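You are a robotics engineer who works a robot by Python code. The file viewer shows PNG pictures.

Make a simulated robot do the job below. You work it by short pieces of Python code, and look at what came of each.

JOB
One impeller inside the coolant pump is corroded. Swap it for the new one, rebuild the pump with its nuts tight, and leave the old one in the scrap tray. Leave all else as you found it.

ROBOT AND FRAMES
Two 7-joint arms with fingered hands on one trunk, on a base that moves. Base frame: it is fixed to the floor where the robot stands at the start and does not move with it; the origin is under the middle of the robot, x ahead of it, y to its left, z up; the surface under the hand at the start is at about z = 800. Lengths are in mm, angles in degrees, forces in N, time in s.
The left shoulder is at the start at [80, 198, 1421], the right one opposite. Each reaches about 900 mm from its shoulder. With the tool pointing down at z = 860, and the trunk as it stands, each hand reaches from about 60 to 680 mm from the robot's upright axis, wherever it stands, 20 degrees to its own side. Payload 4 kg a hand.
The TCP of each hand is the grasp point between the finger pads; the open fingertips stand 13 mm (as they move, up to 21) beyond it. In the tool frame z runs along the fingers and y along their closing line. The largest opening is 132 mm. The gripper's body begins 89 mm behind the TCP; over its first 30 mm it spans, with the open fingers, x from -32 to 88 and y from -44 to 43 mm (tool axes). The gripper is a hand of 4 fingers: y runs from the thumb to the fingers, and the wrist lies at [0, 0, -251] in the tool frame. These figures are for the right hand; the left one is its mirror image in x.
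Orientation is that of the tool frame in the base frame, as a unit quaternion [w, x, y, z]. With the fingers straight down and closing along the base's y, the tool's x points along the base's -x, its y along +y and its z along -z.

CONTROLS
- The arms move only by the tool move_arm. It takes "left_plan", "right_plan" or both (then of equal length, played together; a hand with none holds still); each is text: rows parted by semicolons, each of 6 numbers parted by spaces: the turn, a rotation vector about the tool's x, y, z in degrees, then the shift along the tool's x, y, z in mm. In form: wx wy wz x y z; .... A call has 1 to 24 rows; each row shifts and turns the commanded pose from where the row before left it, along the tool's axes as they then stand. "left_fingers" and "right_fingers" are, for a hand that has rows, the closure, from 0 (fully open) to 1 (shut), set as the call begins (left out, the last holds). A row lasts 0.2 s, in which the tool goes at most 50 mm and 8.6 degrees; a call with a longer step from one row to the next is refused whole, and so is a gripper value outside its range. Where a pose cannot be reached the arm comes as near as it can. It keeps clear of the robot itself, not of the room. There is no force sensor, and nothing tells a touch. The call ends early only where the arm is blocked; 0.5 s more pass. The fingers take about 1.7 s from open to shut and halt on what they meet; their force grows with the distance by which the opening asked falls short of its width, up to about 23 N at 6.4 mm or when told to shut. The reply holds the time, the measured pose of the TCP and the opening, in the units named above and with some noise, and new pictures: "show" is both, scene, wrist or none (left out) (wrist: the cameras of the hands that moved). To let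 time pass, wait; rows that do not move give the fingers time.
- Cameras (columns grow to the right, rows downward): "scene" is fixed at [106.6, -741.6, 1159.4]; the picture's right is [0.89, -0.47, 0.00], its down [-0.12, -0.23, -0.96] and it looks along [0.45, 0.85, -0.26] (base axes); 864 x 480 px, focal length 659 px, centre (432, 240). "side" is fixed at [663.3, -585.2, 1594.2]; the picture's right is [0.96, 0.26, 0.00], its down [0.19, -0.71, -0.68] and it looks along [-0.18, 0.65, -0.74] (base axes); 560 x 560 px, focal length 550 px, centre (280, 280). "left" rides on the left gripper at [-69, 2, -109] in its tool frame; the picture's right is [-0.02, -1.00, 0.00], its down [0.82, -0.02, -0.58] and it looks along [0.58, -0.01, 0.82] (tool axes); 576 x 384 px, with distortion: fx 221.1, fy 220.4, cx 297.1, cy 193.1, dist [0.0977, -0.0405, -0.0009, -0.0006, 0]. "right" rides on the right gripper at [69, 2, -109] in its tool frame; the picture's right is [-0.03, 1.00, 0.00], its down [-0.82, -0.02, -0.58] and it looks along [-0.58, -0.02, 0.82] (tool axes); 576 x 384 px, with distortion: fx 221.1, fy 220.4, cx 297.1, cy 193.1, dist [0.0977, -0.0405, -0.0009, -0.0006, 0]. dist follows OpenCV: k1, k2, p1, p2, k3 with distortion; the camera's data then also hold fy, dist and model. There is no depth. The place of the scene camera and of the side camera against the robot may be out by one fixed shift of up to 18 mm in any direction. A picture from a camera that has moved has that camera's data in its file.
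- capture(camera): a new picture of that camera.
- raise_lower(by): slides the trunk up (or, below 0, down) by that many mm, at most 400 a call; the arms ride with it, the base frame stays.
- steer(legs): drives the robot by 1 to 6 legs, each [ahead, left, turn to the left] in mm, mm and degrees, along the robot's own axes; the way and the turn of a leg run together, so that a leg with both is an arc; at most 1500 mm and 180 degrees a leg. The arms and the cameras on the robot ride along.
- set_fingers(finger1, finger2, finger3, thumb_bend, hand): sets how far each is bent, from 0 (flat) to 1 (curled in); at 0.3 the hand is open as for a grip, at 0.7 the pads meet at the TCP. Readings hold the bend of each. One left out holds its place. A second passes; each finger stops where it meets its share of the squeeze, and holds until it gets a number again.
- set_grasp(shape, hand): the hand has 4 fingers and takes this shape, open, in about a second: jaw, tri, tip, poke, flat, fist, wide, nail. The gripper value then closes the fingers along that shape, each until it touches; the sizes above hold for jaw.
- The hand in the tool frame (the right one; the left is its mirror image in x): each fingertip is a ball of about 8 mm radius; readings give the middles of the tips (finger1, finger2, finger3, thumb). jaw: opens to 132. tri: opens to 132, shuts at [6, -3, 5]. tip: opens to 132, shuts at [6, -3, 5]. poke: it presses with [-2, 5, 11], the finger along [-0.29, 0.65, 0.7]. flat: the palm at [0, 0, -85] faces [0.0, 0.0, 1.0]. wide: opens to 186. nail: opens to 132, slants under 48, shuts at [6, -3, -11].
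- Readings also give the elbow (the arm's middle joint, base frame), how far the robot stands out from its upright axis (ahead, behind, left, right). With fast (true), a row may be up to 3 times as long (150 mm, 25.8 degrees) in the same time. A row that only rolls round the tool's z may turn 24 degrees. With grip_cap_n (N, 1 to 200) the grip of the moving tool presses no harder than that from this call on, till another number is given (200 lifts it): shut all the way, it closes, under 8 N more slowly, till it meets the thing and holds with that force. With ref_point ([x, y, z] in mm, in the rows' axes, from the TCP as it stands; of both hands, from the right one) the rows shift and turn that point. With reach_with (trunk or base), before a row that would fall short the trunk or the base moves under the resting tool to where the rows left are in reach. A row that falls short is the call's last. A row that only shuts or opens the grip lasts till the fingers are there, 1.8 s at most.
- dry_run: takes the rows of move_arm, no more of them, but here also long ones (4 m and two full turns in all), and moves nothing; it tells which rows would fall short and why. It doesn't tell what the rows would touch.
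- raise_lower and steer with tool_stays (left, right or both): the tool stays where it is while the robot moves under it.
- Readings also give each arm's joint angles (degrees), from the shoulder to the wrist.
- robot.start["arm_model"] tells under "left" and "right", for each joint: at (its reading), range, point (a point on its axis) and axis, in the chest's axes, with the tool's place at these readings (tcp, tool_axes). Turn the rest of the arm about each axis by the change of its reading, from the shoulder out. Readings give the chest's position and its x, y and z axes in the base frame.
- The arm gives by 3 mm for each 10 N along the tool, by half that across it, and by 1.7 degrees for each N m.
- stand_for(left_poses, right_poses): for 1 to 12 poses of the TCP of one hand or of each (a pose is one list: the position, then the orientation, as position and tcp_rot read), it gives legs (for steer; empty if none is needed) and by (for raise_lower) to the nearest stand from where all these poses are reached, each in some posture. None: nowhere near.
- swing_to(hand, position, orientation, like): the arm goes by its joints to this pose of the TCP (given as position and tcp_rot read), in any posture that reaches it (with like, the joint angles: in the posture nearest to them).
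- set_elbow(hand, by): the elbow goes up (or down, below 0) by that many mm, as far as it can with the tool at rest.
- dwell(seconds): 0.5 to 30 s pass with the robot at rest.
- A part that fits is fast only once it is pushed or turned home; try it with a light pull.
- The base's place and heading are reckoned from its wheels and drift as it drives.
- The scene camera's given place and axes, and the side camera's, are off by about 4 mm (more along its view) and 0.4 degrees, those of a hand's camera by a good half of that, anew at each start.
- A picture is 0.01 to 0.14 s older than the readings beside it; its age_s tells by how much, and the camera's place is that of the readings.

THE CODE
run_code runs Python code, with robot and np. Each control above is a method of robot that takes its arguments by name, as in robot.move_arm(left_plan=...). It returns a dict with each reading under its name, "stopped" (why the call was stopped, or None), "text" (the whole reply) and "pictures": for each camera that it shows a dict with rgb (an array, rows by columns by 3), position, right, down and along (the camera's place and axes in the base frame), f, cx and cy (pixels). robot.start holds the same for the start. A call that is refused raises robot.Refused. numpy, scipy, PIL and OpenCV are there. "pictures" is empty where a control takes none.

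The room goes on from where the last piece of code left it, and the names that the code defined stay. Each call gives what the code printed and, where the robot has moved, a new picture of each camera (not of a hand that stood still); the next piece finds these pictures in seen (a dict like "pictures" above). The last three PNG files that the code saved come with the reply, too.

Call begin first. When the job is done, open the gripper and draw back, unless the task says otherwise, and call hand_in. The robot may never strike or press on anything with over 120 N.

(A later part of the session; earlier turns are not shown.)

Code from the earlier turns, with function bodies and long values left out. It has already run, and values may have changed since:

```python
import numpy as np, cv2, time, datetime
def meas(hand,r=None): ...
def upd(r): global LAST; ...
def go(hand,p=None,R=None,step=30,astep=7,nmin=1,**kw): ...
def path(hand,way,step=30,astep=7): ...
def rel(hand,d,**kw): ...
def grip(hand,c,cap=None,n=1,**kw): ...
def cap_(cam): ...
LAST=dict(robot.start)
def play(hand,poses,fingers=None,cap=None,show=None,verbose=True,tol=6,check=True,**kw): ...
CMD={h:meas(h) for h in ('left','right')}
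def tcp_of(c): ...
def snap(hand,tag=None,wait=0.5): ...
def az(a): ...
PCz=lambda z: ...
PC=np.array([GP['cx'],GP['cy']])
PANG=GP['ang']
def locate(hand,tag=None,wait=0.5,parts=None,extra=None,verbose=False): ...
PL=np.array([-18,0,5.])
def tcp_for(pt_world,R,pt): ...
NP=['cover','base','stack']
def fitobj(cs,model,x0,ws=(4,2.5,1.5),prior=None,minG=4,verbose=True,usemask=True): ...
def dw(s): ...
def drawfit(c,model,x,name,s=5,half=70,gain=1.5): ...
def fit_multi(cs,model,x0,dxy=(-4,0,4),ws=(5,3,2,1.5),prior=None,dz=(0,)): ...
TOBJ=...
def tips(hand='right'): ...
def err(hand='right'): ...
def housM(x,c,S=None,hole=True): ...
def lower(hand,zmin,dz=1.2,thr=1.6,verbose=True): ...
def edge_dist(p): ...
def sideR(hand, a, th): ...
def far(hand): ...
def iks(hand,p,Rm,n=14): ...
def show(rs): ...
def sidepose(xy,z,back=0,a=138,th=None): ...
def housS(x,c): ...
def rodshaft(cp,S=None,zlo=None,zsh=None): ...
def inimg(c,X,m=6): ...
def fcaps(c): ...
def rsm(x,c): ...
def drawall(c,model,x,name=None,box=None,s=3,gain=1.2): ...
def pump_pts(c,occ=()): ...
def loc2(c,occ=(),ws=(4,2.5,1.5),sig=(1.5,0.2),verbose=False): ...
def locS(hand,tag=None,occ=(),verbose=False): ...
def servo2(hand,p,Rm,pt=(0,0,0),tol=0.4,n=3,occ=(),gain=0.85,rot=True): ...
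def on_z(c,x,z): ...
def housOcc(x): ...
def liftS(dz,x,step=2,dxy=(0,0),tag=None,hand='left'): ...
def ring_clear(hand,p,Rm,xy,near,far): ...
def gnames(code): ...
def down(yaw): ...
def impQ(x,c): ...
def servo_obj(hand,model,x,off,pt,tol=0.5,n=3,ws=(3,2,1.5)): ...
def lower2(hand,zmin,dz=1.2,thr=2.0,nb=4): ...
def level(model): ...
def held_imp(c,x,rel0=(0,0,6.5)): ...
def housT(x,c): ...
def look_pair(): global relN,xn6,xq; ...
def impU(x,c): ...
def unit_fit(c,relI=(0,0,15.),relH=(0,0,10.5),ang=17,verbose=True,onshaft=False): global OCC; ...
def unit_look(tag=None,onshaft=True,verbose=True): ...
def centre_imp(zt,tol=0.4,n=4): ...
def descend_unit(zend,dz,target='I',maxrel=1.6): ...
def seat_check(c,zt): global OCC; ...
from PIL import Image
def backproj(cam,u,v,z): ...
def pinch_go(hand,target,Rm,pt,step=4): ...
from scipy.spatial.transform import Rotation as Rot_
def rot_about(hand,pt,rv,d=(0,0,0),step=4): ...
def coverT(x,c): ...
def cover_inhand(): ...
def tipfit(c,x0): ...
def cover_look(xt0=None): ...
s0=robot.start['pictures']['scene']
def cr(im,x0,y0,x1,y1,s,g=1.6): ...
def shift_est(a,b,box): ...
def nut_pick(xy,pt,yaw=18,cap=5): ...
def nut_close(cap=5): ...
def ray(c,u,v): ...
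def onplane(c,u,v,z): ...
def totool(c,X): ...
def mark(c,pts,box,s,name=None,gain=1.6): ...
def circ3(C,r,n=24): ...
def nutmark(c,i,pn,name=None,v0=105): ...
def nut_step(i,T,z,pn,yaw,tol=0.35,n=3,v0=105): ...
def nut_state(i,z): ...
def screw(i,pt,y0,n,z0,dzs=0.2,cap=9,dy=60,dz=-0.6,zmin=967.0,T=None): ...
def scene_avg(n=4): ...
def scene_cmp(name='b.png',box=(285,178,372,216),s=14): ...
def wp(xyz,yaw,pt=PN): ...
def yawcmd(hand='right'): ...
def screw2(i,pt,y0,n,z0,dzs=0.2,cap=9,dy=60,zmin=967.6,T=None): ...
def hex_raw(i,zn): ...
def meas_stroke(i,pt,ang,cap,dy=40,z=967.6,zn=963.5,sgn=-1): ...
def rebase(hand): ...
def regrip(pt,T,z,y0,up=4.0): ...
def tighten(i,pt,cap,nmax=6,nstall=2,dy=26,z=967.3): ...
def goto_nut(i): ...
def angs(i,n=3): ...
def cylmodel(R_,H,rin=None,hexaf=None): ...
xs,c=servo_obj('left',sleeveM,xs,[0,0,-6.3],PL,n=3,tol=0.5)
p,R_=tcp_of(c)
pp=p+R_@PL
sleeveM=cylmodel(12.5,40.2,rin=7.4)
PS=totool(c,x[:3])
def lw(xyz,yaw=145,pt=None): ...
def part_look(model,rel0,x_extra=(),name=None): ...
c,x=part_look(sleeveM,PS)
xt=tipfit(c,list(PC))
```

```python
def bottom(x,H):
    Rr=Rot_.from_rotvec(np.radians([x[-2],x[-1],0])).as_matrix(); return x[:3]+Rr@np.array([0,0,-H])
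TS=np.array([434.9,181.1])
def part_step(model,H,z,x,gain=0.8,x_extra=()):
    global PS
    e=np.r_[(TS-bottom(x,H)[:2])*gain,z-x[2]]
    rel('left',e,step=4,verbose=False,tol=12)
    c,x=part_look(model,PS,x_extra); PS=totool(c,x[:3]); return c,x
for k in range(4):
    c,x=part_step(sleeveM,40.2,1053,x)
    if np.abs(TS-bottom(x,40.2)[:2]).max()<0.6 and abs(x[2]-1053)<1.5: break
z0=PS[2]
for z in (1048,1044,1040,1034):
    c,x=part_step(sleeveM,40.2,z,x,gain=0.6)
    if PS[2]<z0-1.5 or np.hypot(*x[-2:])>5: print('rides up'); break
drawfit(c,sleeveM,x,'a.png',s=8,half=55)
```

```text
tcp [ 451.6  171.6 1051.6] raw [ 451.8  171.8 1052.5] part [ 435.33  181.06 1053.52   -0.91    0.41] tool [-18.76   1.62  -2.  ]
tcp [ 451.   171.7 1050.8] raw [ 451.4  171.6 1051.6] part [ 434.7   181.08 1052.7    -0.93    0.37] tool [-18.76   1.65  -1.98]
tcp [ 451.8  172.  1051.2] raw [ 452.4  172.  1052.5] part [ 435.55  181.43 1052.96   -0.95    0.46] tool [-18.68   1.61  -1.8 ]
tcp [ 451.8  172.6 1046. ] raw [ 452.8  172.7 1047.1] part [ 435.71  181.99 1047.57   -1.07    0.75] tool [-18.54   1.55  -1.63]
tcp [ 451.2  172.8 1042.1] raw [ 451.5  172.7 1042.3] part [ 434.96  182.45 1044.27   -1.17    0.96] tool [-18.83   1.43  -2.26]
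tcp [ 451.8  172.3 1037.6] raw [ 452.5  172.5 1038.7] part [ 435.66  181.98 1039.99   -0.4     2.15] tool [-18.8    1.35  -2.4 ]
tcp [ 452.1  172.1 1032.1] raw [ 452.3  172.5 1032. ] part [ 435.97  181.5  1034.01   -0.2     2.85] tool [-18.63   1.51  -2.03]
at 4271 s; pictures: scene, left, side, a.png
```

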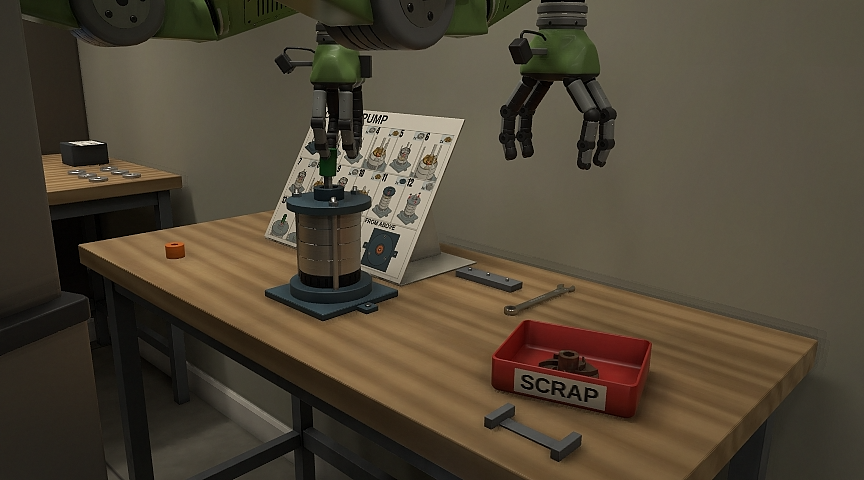

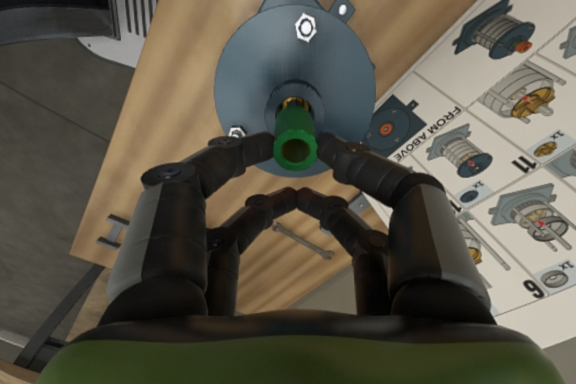

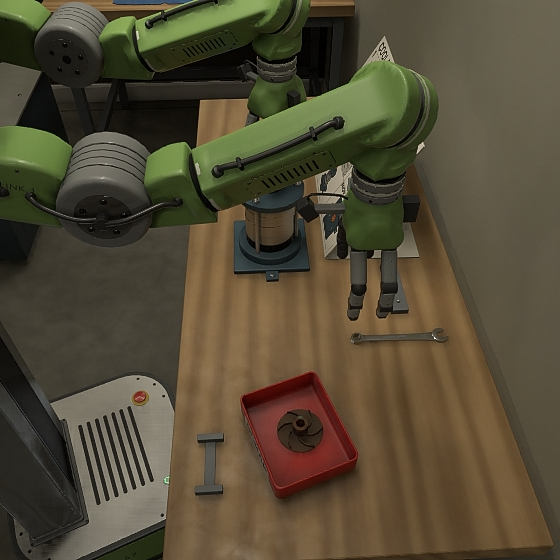

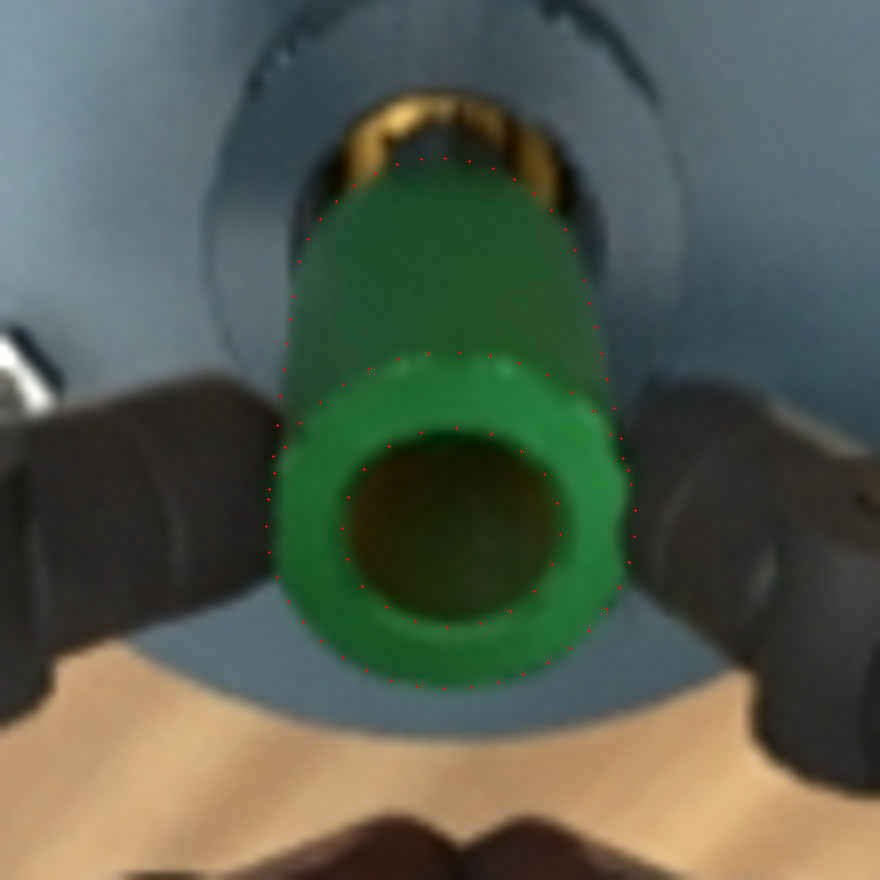

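```python
TS=np.array([434.3,181.2])
def top_step(model,z,x,gain=0.7,x_extra=()):
    global PS
    e=np.r_[np.clip((TS-x[:2])*gain,-1,1),z-x[2]]
    rel('left',e,step=4,verbose=False,tol=12)
    c,x=part_look(model,PS,x_extra); PS=totool(c,x[:3]); return c,x
for z in (1027,1019,1015,1011,1003,995,991.5):
    c,x=top_step(sleeveM,z,x)
    lag=meas('left')[0][2]-CMD['left'][0][2]; print('   lag',round(lag,1))
    if PS[2]<z0-2 or np.hypot(*x[-2:])>6 or lag>4: print('rides up'); break
drawfit(c,sleeveM,x,'a.png',s=8,half=55)
```

```text
tcp [ 451.4  172.3 1024.4] raw [ 451.9  173.1 1025.6] part [ 435.22  181.81 1026.38   -0.01    2.27] tool [-18.67   1.51  -2.05]
   lag -0.1
tcp [ 450.5  171.6 1017.1] raw [ 448.6  171.8 1017.3] part [ 434.36  181.15 1019.06   -0.45    0.89] tool [-18.71   1.45  -2.02]
   lag -1.0
tcp [ 450.9  171.5 1012.8] raw [ 451.2  171.4 1013.5] part [ 434.44  181.28 1015.19    0.47    2.28] tool [-19.03   1.44  -2.46]
   lag -0.8
tcp [ 450.5  171.4 1009.2] raw [ 449.8  171.7 1009.8] part [ 434.23  181.31 1011.63   -0.43    1.26] tool [-18.98   1.27  -2.46]
   lag -0.3
tcp [ 450.5  171.4 1000.5] raw [ 451.2  171.8 1001.3] part [ 434.66  180.57 1001.13   -0.85   -2.67] tool [-18.26   1.59  -0.62]
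   lag -0.1
tcp [450.3 171.3 994.7] raw [450.2 171.4 996.4] part [435.13 180.16 993.67  -1.37  -5.51] tool [-17.56   1.46   0.98]
   lag 1.1
tcp [450.1 171.7 991.7] raw [450.6 171.  992.9] part [433.22 181.53 995.3    0.73  -0.53] tool [-19.48   1.59  -3.61]
   lag -0.2
at 4280 s; pictures: scene, left, side, a.png
```

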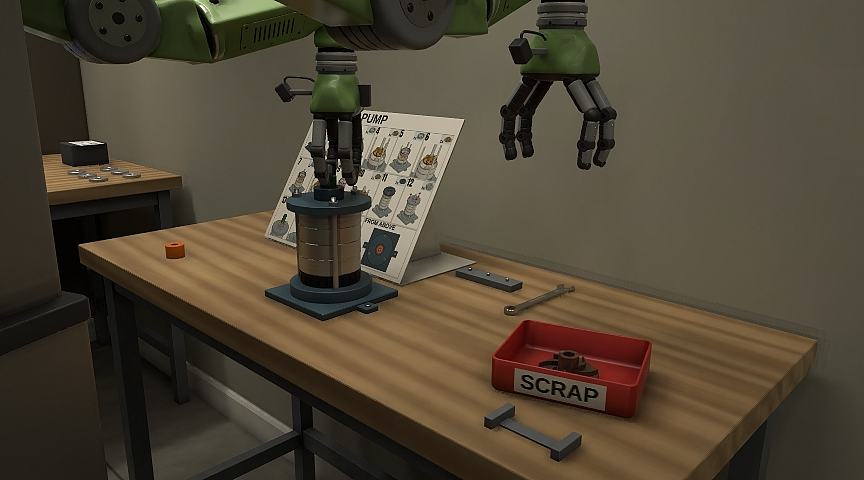

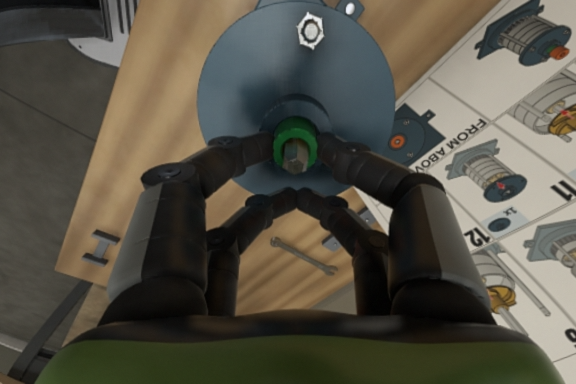

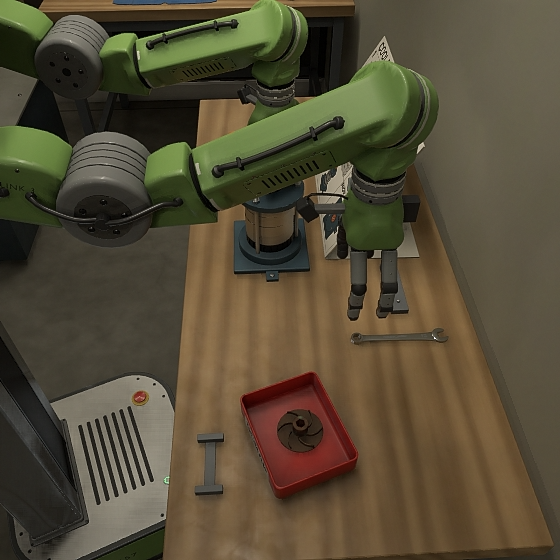

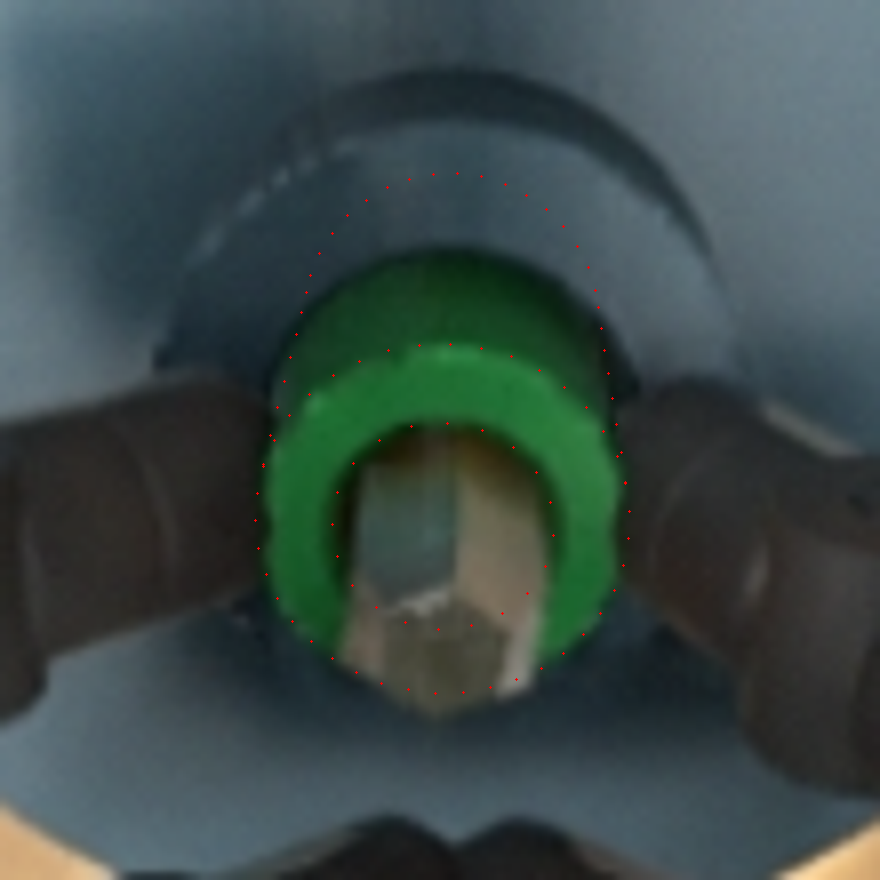

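```python
rel('left',[0,0,-2],step=2,tol=12); dw(0.5)
rel('left',[0,0,-1.3],step=2,tol=12); dw(0.5)
grip('left',0.7,n=4,tol=12)
rel('left',[0,0,50],step=8,tol=12); dw(0.5)
TOBJ.pop('sleeve',None)
grip('left',0.5,cap=200,n=3,verbose=False,tol=12)
play('left',path('left',[((400,240,1045),145),((310,380,980),145),((249.8,521.3,880),145),((249.8,521.3,860),145)],step=22),tol=12); dw(0.5); rebase('left')
acc=scene_cmp(box=(300,152,358,210),s=10)
coupM=cylmodel(16.9,23.7,hexaf=12.8)
OCC=[]
c=snap('left')
xk=fit_multi([c],coupM,np.array([249.8,521.3,824,18.]),dxy=(-3,0,3)); print(xk)
drawfit(c,coupM,xk if np.ndim(xk)==1 else xk[0],'a.png',s=8,half=45)
```

```text
left t=4280.3 p [451.5 173.4 991. ] yaw 145.0 z-ax [0.002, -0.001, -1.0] err [ 2.02 -0.13 -0.14] [-0.03 -0.11 -0.02] open 11.2 q [-27, -1, 58, 47, 48, -132, -89] 
left t=4281.3 p [450.1 171.5 990.8] yaw 145.0 z-ax [0.002, -0.001, -1.0] err [ 0.62 -2.03  0.96] [-0.03 -0.11 -0.02] open 11.2 q [-27, -1, 58, 47, 48, -132, -89] 
left t=4283.6 p [450.  173.  989.7] yaw 145.0 z-ax [0.002, -0.001, -1.0] err [ 0.52 -0.53 -0.14] [-0.03 -0.11 -0.02] open 38.9 q [-27, -1, 58, 47, 48, -132, -89] 
left t=4285.4 p [ 450.2  174.1 1040.3] yaw 145.0 z-ax [0.002, -0.001, -1.0] err [0.72 0.57 0.46] [-0.03 -0.11 -0.02] open 38.9 q [-27, -1, 67, 45, 56, -142, -82] 
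left t=4292.9 p [250.4 520.5 858.6] yaw 145.0 z-ax [0.003, -0.003, -1.0] err [ 0.6 -0.8 -1.4] [-0.18 -0.18 -0.02] open 65.5 q [21, 24, 21, 39, 31, -101, -154] 
best 1885.6 [250.19 522.09 823.77  26.25]
[250.19 522.09 823.77  26.25]
at 4294 s; pictures: scene, left, side, b.png, a.png
```

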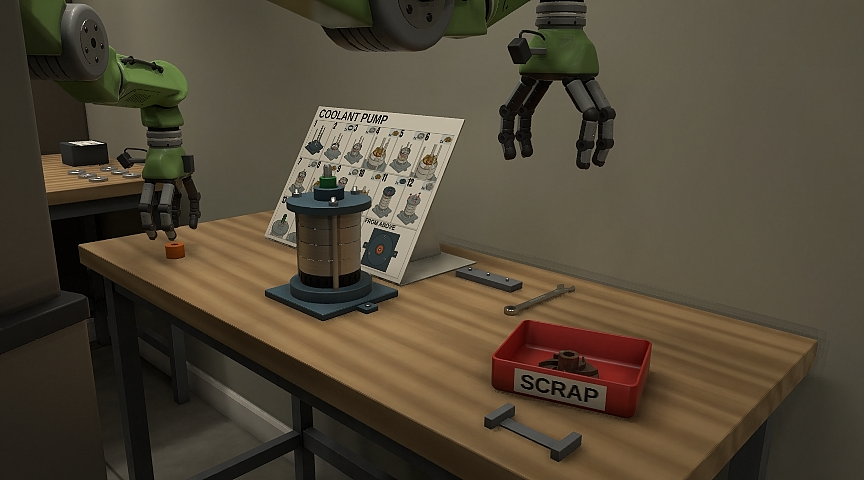

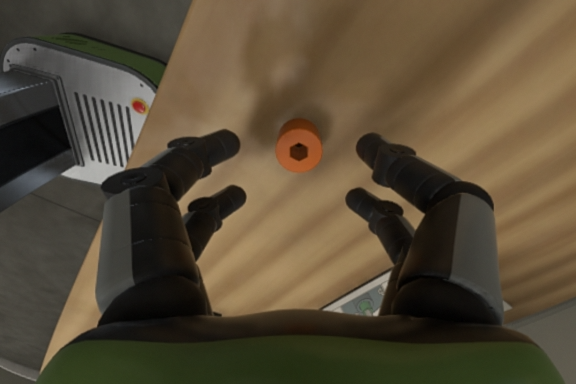

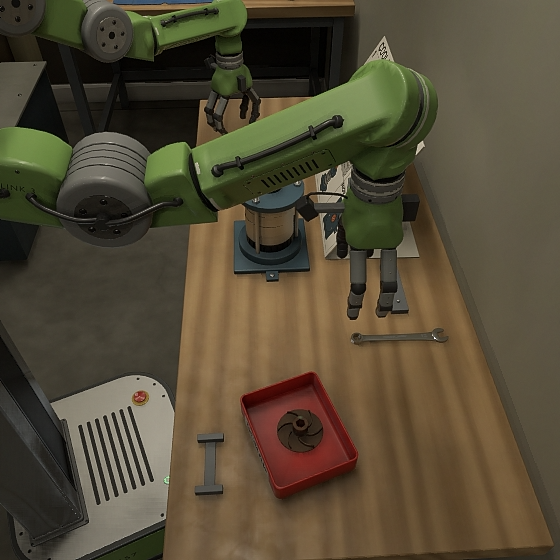

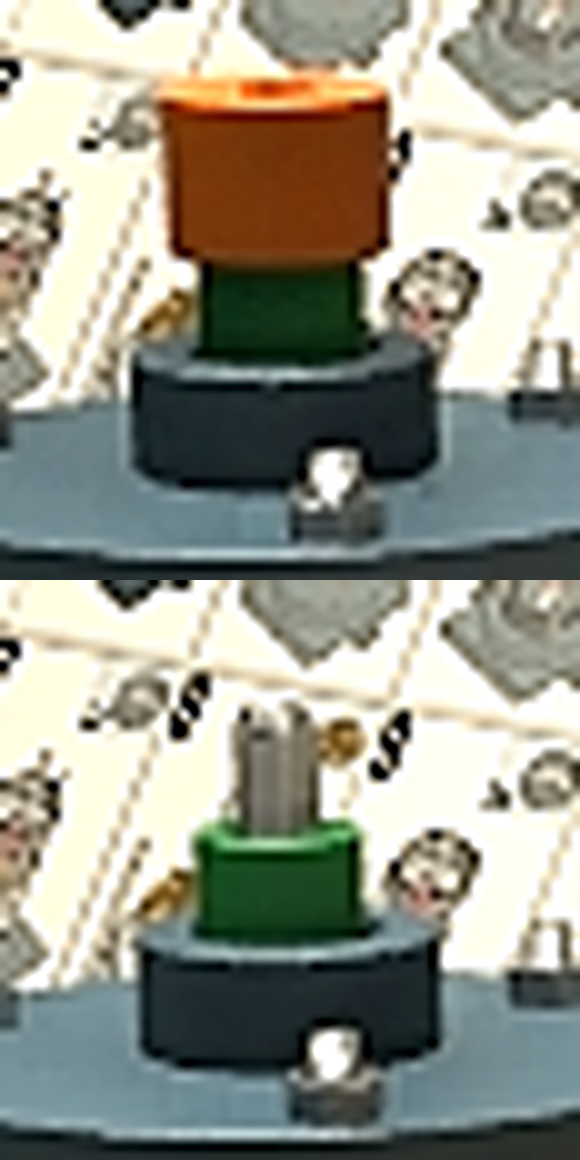

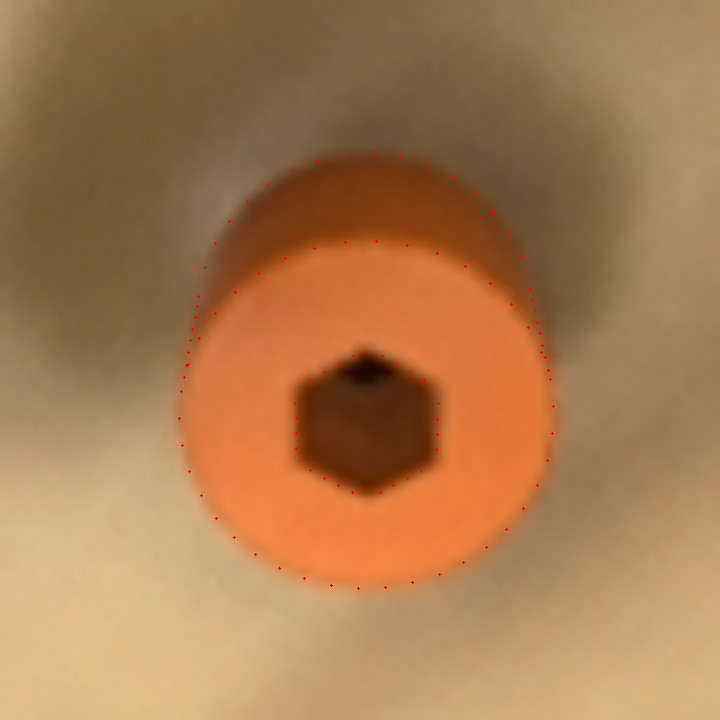

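```python
Z0=np.zeros(3)
xk,c=servo_obj('left',coupM,xk,[0,0,10],Z0,n=1,tol=0.5)
xk,c=servo_obj('left',coupM,xk,[0,0,-6.5],Z0,n=3,tol=0.6)
grip('left',1.0,cap=20,n=8,tol=12); tips('left')
rel('left',[0,0,20],step=5,tol=12)
c=snap('left'); p,R_=tcp_of(c)
x=fitobj([c],coupM,[*(p+[0,0,6.5]),xk[3],0,0],ws=(4,3,2,1.5)); print(p,x,totool(c,x[:3]))
drawfit(c,coupM,x,'a.png',s=8,half=50)
```

```text
obj [250.2 522.1 823.7  26.4] e [ -0.25   1.59 -24.9 ]
  obj [249.4 522.  823.   27. ] e [-0.53 -1.06  1.61]
  obj [249.3 522.  822.9  27. ] e [ -0.48  -1.11 -14.99]
  obj [250.  522.4 823.4  25.6] e [-1.2   0.9   0.45]
  obj [249.8 522.2 824.7  25. ] e [-0.56  0.23 -0.42]
left t=4302.8 p [250.4 522.  818.4] yaw 145.0 z-ax [0.003, -0.003, -1.0] err [ 1.74  0.26 -0.69] [-0.18 -0.18 -0.02] open 6.4 q [21, 32, 11, 32, 26, -89, -159] 
[[-18.1, 7.1, 4.5], [18.2, 6.9, 2.7], [17.8, -11.5, 4.4], [-20.0, -6.1, 2.3]] [0.71, 0.71, 0.69, 0.69]
left t=4304.1 p [250.4 521.6 838.7] yaw 145.0 z-ax [0.002, -0.001, -1.0] err [ 1.74 -0.14 -0.39] [-0.03 -0.11 -0.02] open 6.4 q [21, 27, 17, 36, 29, -96, -157] 
fit [251.58 521.65 845.6   27.7   -0.55   1.46] n [8] cost/pt 0.02
[250.5 521.5 838.6] [251.58 521.65 845.6   27.7   -0.55   1.46] [ 0.82 -0.74 -6.99]
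at 4305 s; pictures: scene, left, side, a.png
```

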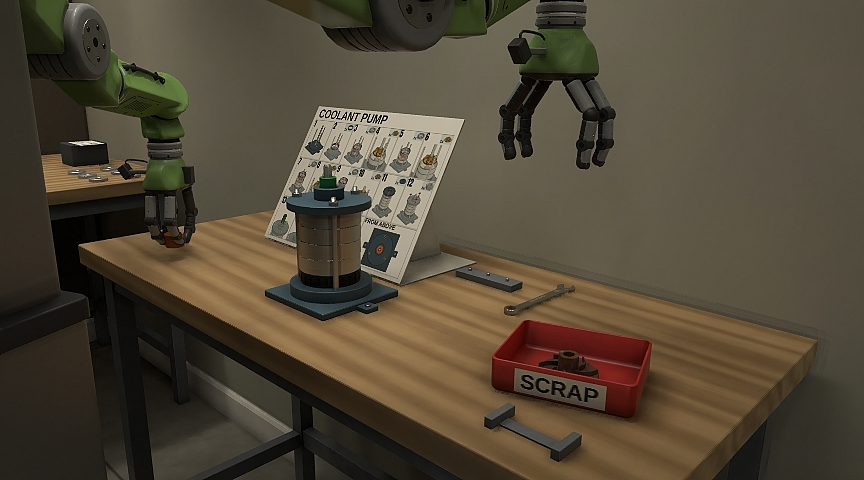

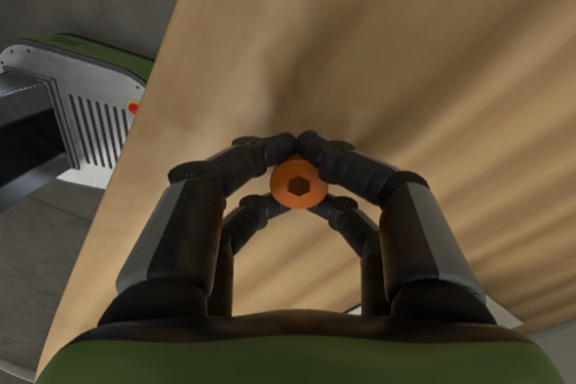

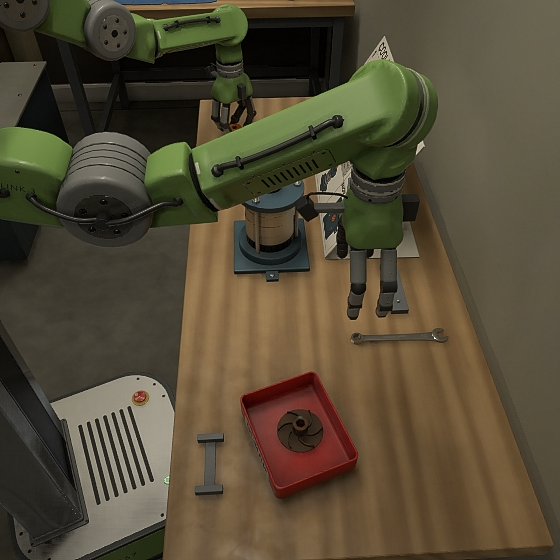

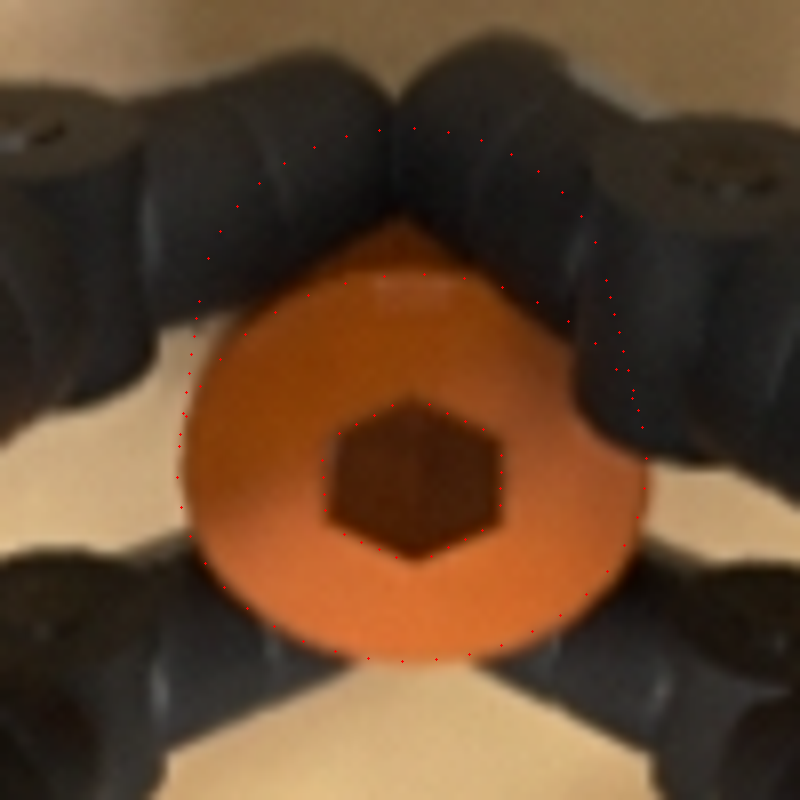

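```python
def coupH(x,c):
    o=np.array(x[:3]); Rr=Rot_.from_rotvec(np.radians([x[4],x[5],0])).as_matrix() if len(x)>4 else np.eye(3)
    cam=np.array(c['position'])-o; b=np.degrees(np.arctan2(cam[1],cam[0])); X=[];T=[]
    for d in list(range(85,276,8))+[-12,-4,4,12]:
        u=az(b+d)[:2]; X.append([*(16.9*u),0]);T.append([-u[1],u[0],0])
    r=12.8/np.sqrt(3)
    for j in range(6):
        p0=r*az(x[3]+60*j)[:2];p1=r*az(x[3]+60*j+60)[:2]
        for s in (0.18,0.34,0.5,0.66,0.82): X.append([*(p0+(p1-p0)*s),0]);T.append([*((p1-p0)/r),0])
    X=np.array(X);T=np.array(T); return X@Rr.T+o,T@Rr.T,np.ones(len(X),bool)
for k in range(2):
    c=snap('left')
    x4=fitobj([c],coupH,x[:4],ws=(2.5,1.5,1.2),usemask=False); x6=fitobj([c],coupH,[*x4,0,0],ws=(2,1.5,1.2),usemask=False)
    print(totool(c,x4[:3]))
PK=totool(c,x4[:3]); YK=145+(PANG-x4[3]); print(YK)
way=[lw((270,490,900),145,PK),lw((320,380,990),140,PK),lw((370,270,1046),YK,PK),lw((410,210,1050),YK,PK),lw(PCz(1050),YK,PK)]
play('left',path('left',way,step=16),tol=12); dw(0.5); rebase('left')
def coup_look(name=None):
    global PK
    c=locate('left',parts=NP,extra=None); p,R_=tcp_of(c)
    x=fitobj([c],coupH,[*(p+R_@PK),KANG[0]],ws=(2.5,1.5,1.2),usemask=False,verbose=False); PK=totool(c,x[:3]); KANG[0]=x[3]
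    if name: drawfit(c,coupH,x,name,s=8,half=55)
    print('tcp',np.round(p,1),'raw',np.round(meas('left')[0],1),'lag',round(meas('left')[0][2]-CMD['left'][0][2],1),'part',np.round(x,2),'tool',np.round(PK,2))
    return c,x
KANG=[PANG]
c,x=coup_look('a.png')
```

```text
fit [251.44 522.07 846.09  24.83] n [58] cost/pt 0.50
fit [251.37 521.97 846.15  27.25   1.75  -1.27] n [55] cost/pt 0.28
[ 0.47 -1.   -7.48]
fit [251.43 522.07 845.99  25.21] n [58] cost/pt 0.50
fit [251.38 521.96 846.03  27.53   1.75  -1.24] n [55] cost/pt 0.27
[ 0.47 -1.   -7.49]
137.71484120726245
left t=4313.5 p [ 434.1  178.4 1042.9] yaw 137.7 z-ax [0.004, -0.006, -1.0] err [-0.14 -2.28  0.39] [-0.34 -0.24 -0.02] open 5.8 q [-26, -6, 72, 45, 58, -144, -89] 
tcp [ 434.4  179.1 1042.8] raw [ 433.9  178.4 1043. ] lag 0.0 part [ 435.49  179.69 1050.24   18.67] tool [ 0.52 -1.19 -7.42]
at 4315 s; pictures: scene, left, side, a.png
```

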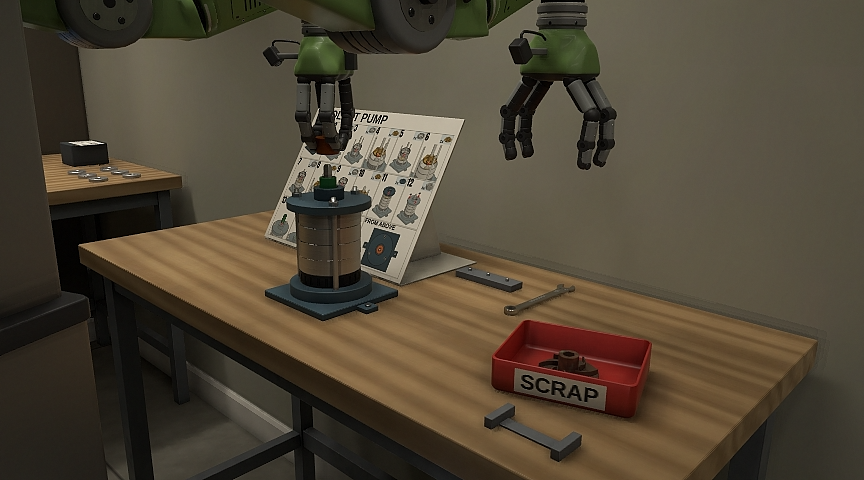

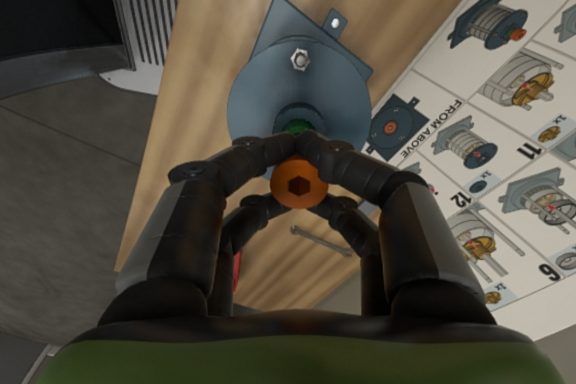

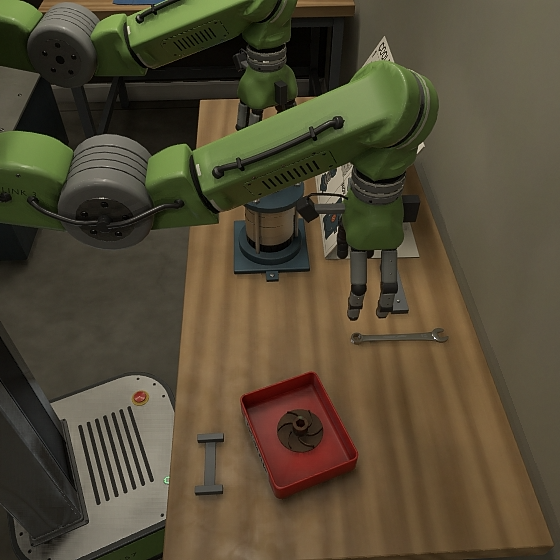

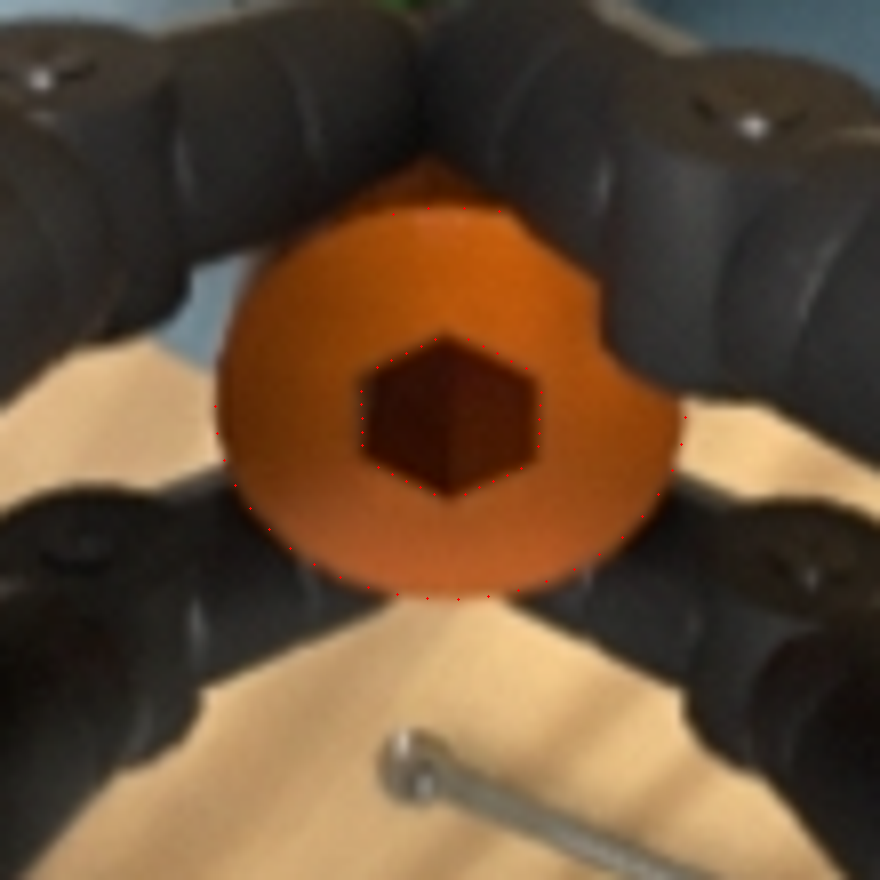

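```python
rot_about('left',PK,np.array([-1.2,1.0,-1.5]))
KANG[0]=17.5
def coup_step(z,x,gain=0.75,lim=3):
    rel('left',np.r_[np.clip((TS-x[:2])*gain,-lim,lim),z-x[2]],step=4,verbose=False,tol=12)
    return coup_look()
TS=np.array([434.4,181.2])
c,x=coup_look()
for k in range(5):
    c,x=coup_step(1036,x)
    if np.abs(TS-x[:2]).max()<0.5 and abs(x[2]-1036)<1.3: break
x6=fitobj([c],coupH,[*x,0,0],ws=(2,1.5,1.2),usemask=False)
z0=PK[2]; lag0=meas('left')[0][2]-CMD['left'][0][2]
for z in (1032,1029,1026,1023):
    c,x=coup_step(z,x,gain=0.6,lim=0.8)
    if PK[2]<z0-1.5 or meas('left')[0][2]-CMD['left'][0][2]>lag0+3.5: print('held up'); break
drawfit(c,coupH,x,'a.png',s=8,half=55)
```

```text
tcp [ 434.2  179.6 1042.7] raw [ 435.1  179.5 1042.1] lag -0.9 part [ 435.56  180.11 1049.91   19.94] tool [ 0.67 -1.1  -7.26]
tcp [ 432.9  180.  1028.3] raw [ 432.8  180.2 1029. ] lag -0.1 part [ 434.16  180.52 1035.56   18.11] tool [ 0.63 -1.08 -7.31]
tcp [ 432.9  180.9 1028.2] raw [ 433.6  181.3 1027.6] lag -2.0 part [ 434.09  181.44 1035.53   18.64] tool [ 0.56 -1.06 -7.4 ]
fit [ 434.03  181.43 1035.61   19.2     0.83   -0.82] n [55] cost/pt 0.33
tcp [ 433.5  180.7 1026.2] raw [ 433.5  180.8 1026.9] lag 0.9 part [ 434.85  181.22 1033.47   17.89] tool [ 0.64 -1.1  -7.28]
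tcp [ 433.7  180.5 1022.2] raw [ 433.9  181.1 1022.4] lag 0.8 part [ 434.85  181.01 1029.56   18.31] tool [ 0.54 -0.97 -7.38]
tcp [ 433.5  180.2 1018.5] raw [ 433.6  180.3 1018.7] lag 0.7 part [ 434.6   180.63 1025.95   17.9 ] tool [ 0.5  -0.88 -7.47]
tcp [ 433.5  180.2 1016.1] raw [ 434.3  180.8 1016. ] lag 0.9 part [ 434.5   180.72 1023.61   18.68] tool [ 0.48 -0.88 -7.52]
at 4323 s; pictures: scene, left, side, a.png
```

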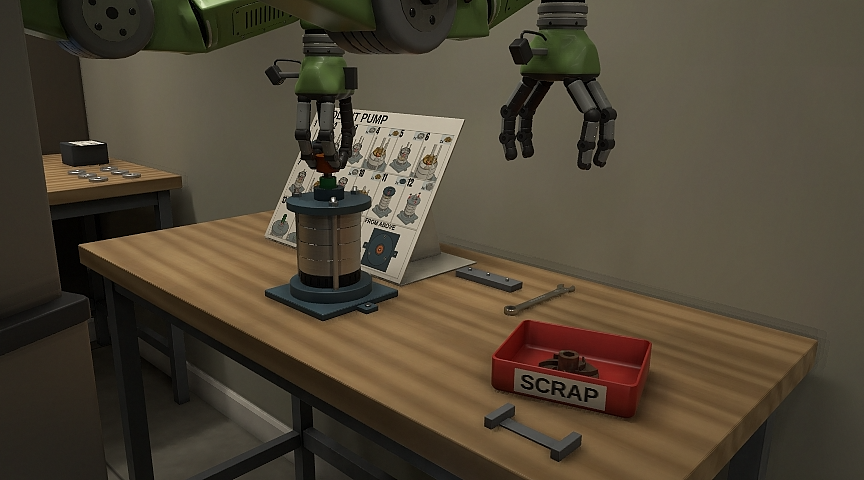

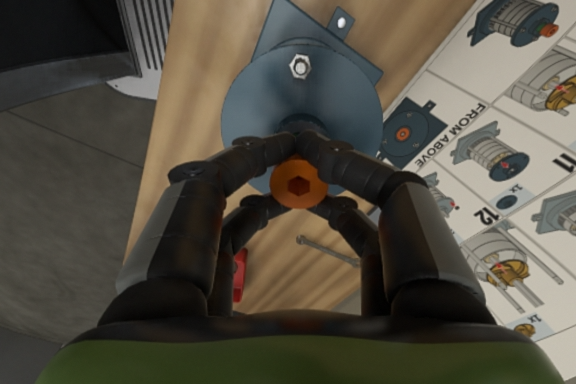

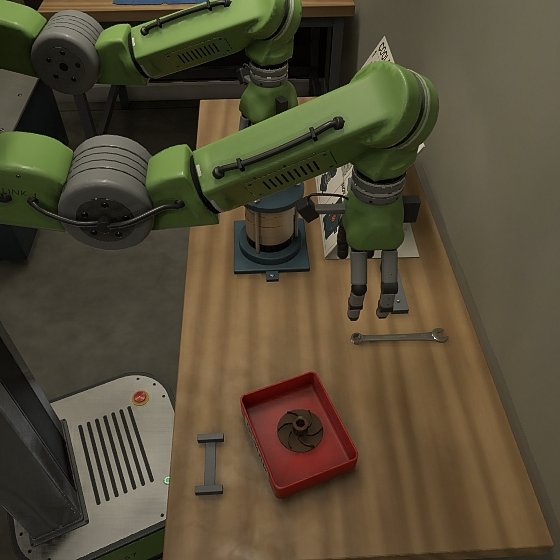

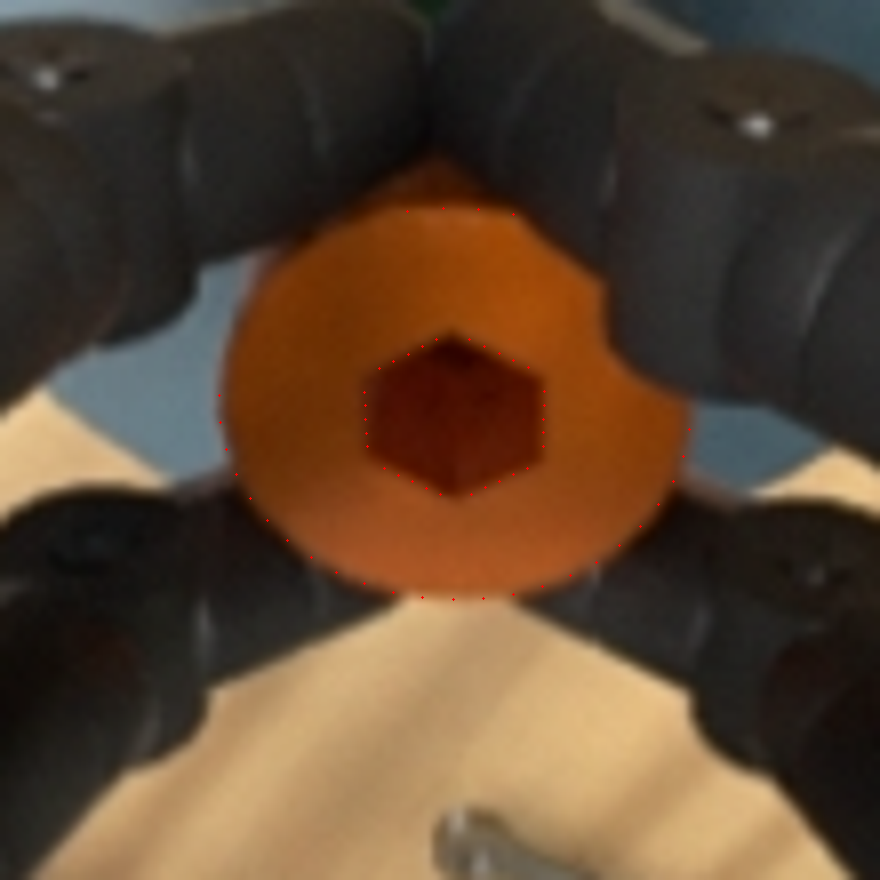

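```python
TS=np.array([434.5,180.9])
for z in (1020,1017,1015):
    c,x=coup_step(z,x,gain=0.5,lim=0.6)
    if PK[2]<z0-1.5 or meas('left')[0][2]-CMD['left'][0][2]>4.0: print('held up'); break
for k in range(4):
    rel('left',[0,0,-1.2],verbose=False,tol=12); c,x=coup_look()
    if PK[2]<z0-1.2 or meas('left')[0][2]-CMD['left'][0][2]>3.2: print('seated'); break
rel('left',[0,0,1.5],verbose=False,tol=12)
grip('left',0.45,n=7,tol=12)
rel('left',[0,0,45],step=7,tol=12); dw(0.5)
c=locate('left',parts=NP)
x=fitobj([c],coupM,[*PC,1014.3,18],ws=(3,2,1.5)); print(x)
drawfit(c,coupM,x,'a.png',s=8,half=55)
acc=scene_cmp(box=(280,152,378,225),s=8)
print('coupling',shift_est(s0['rgb'],acc,(314,157,342,190)))
```

```text
tcp [ 433.1  180.4 1013. ] raw [ 433.6  181.6 1013. ] lag 1.6 part [ 434.13  180.89 1020.48   15.99] tool [ 0.48 -0.92 -7.54]
tcp [ 433.4  180.3 1008.5] raw [ 434.   179.7 1008.5] lag 0.5 part [ 434.55  180.8  1015.97   17.58] tool [ 0.52 -0.94 -7.46]
tcp [ 433.3  180.3 1007.9] raw [ 433.2  181.8 1008.3] lag 1.3 part [ 434.32  180.82 1015.38   17.88] tool [ 0.5  -0.9  -7.48]
tcp [ 433.4  180.5 1007.7] raw [ 433.4  181.9 1008.2] lag 2.4 part [ 434.59  181.02 1015.     17.74] tool [ 0.57 -0.97 -7.36]
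tcp [ 433.4  180.6 1007.3] raw [ 433.4  181.9 1008. ] lag 3.4 part [ 434.62  181.12 1014.78   18.96] tool [ 0.57 -1.06 -7.46]
seated
left t=4330.4 p [ 432.7  182.2 1005.3] yaw 136.2 z-ax [-0.017, -0.021, -1.0] err [-0.15  2.25 -0.78] [-0.02 -0.04 -0.01] open 73.3 q [-25, -4, 65, 47, 54, -139, -95] 
left t=4332.2 p [ 432.4  182.1 1051.6] yaw 136.2 z-ax [-0.017, -0.021, -1.0] err [-0.45  2.15  0.52] [-0.02 -0.04 -0.01] open 73.3 q [-25, -5, 74, 42, 60, -147, -89] 
fit [ 433.98  181.39 1014.68   19.27] n [97] cost/pt 0.56
[ 433.98  181.39 1014.68   19.27]
coupling [ 0.95 -0.25  0.  ]
at 4333 s; pictures: scene, left, side, a.png, b.png
```

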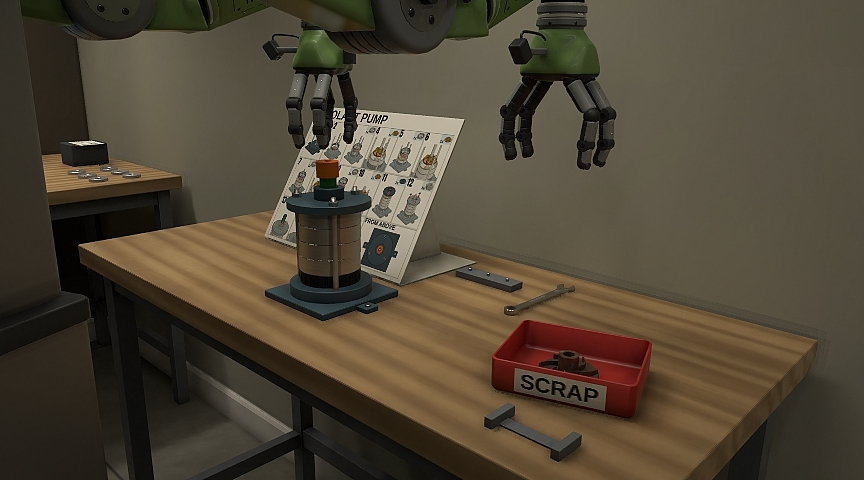

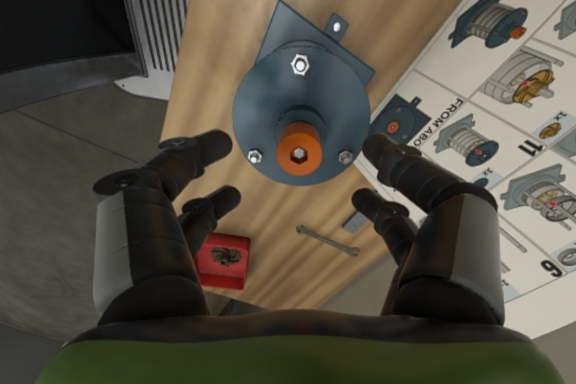

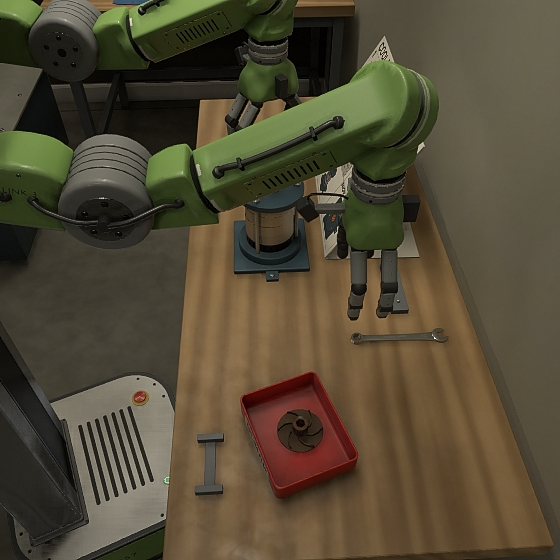

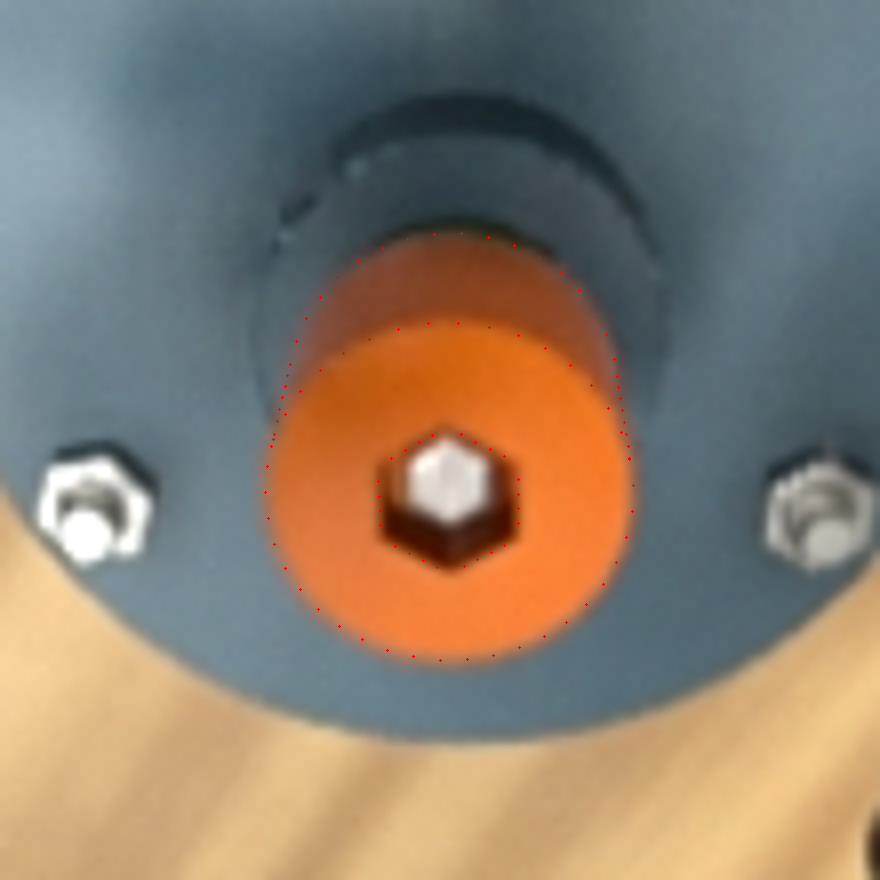

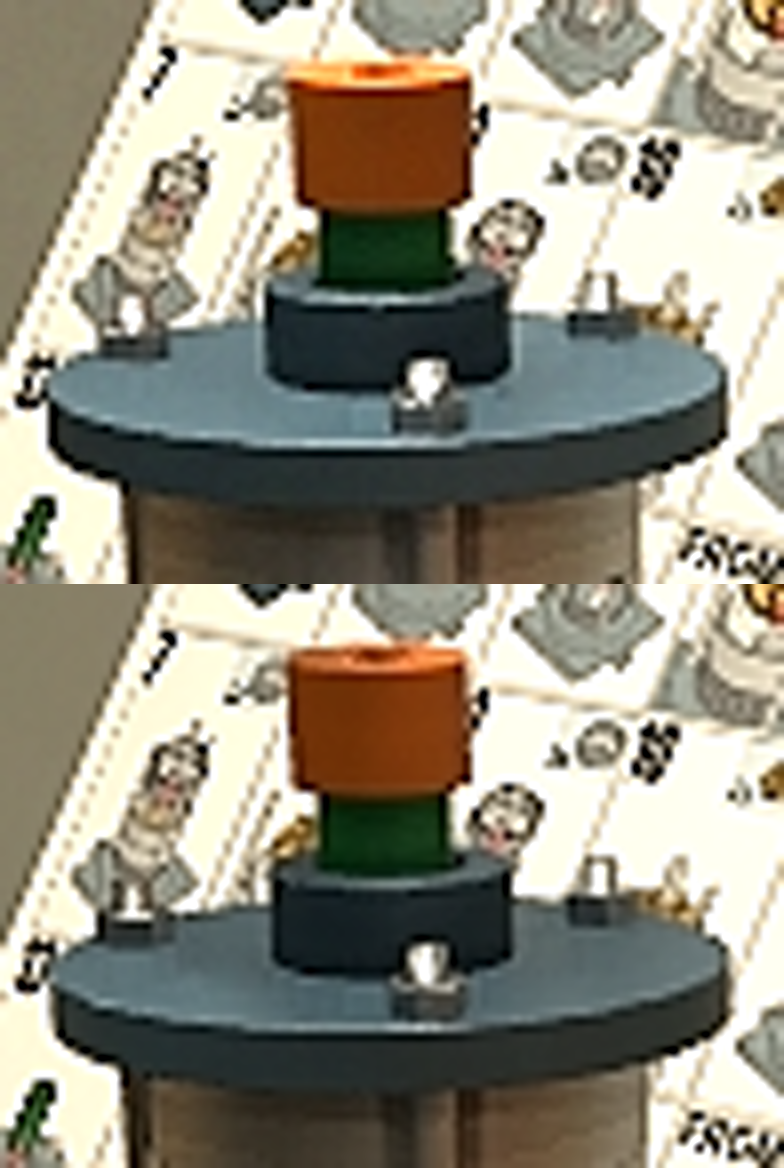

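```python
play('left',path('left',[((390,250,1055),140),((290,390,1030),145)],step=22),tol=12)
grip('left',0.0,cap=200,n=5,verbose=False,tol=12)
grip('right',0.0,cap=200,n=5,verbose=False,tol=12)
go('right',(620,-170,1060),18,step=22,tol=12); dw(5)
acc=scene_avg(5)
for nm,box in dict(coupling=(314,157,342,190),coverL=(284,200,326,216),coverR=(342,198,374,216),base=(265,280,398,322),tray=(490,365,655,420),rest=(480,400,585,465),spanner=(500,280,580,320),rack=(452,263,526,294),sheet=(380,150,466,280)).items():
    print(nm,shift_est(s0['rgb'],acc,box))
A=cr(s0['rgb'],255,145,410,330,4); B=cr(acc,255,145,410,330,4)
Image.fromarray(np.hstack([A,B])).save('a.png')
sd=cap_('side'); Image.fromarray(cr(sd['rgb'],190,140,460,510,3,1.3)).save('b.png')
print(LAST['left_opening'],LAST['right_opening'],LAST['left_position'],LAST['right_position'])
```

```text
left t=4336.1 p [ 288.7  393.5 1029.9] yaw 144.7 z-ax [0.007, 0.002, -1.0] err [-1.3  3.5 -0.1] [ 0.12 -0.4  -0.28] open 73.3 q [8, -10, 70, 52, 59, -146, -115] 
right t=4341.2 p [ 617.9 -172.2 1058.9] yaw 17.7 z-ax [0.002, 0.0, -1.0] err [-2.1 -2.2 -1.1] [ 0.02 -0.11 -0.28] open 131.6 q [31, -30, 88, 55, 117, 151, 19] 
coupling [ 0.98 -0.25  0.  ]
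coverL [ 0.98  0.25 -0.1 ]
coverR [0.97 0.25 0.1 ]
base [0.99 0.   0.  ]
tray [0.93 0.   0.1 ]
rest [0.99 0.   0.1 ]
spanner [0.96 0.   0.  ]
rack [0.99 0.   0.  ]
sheet [1. 0. 0.]
131.9 131.6 [288.9, 393.4, 1029.9] [618.1, -171.7, 1059.4]
at 4346 s; pictures: scene, right, left, side, a.png, b.png
```

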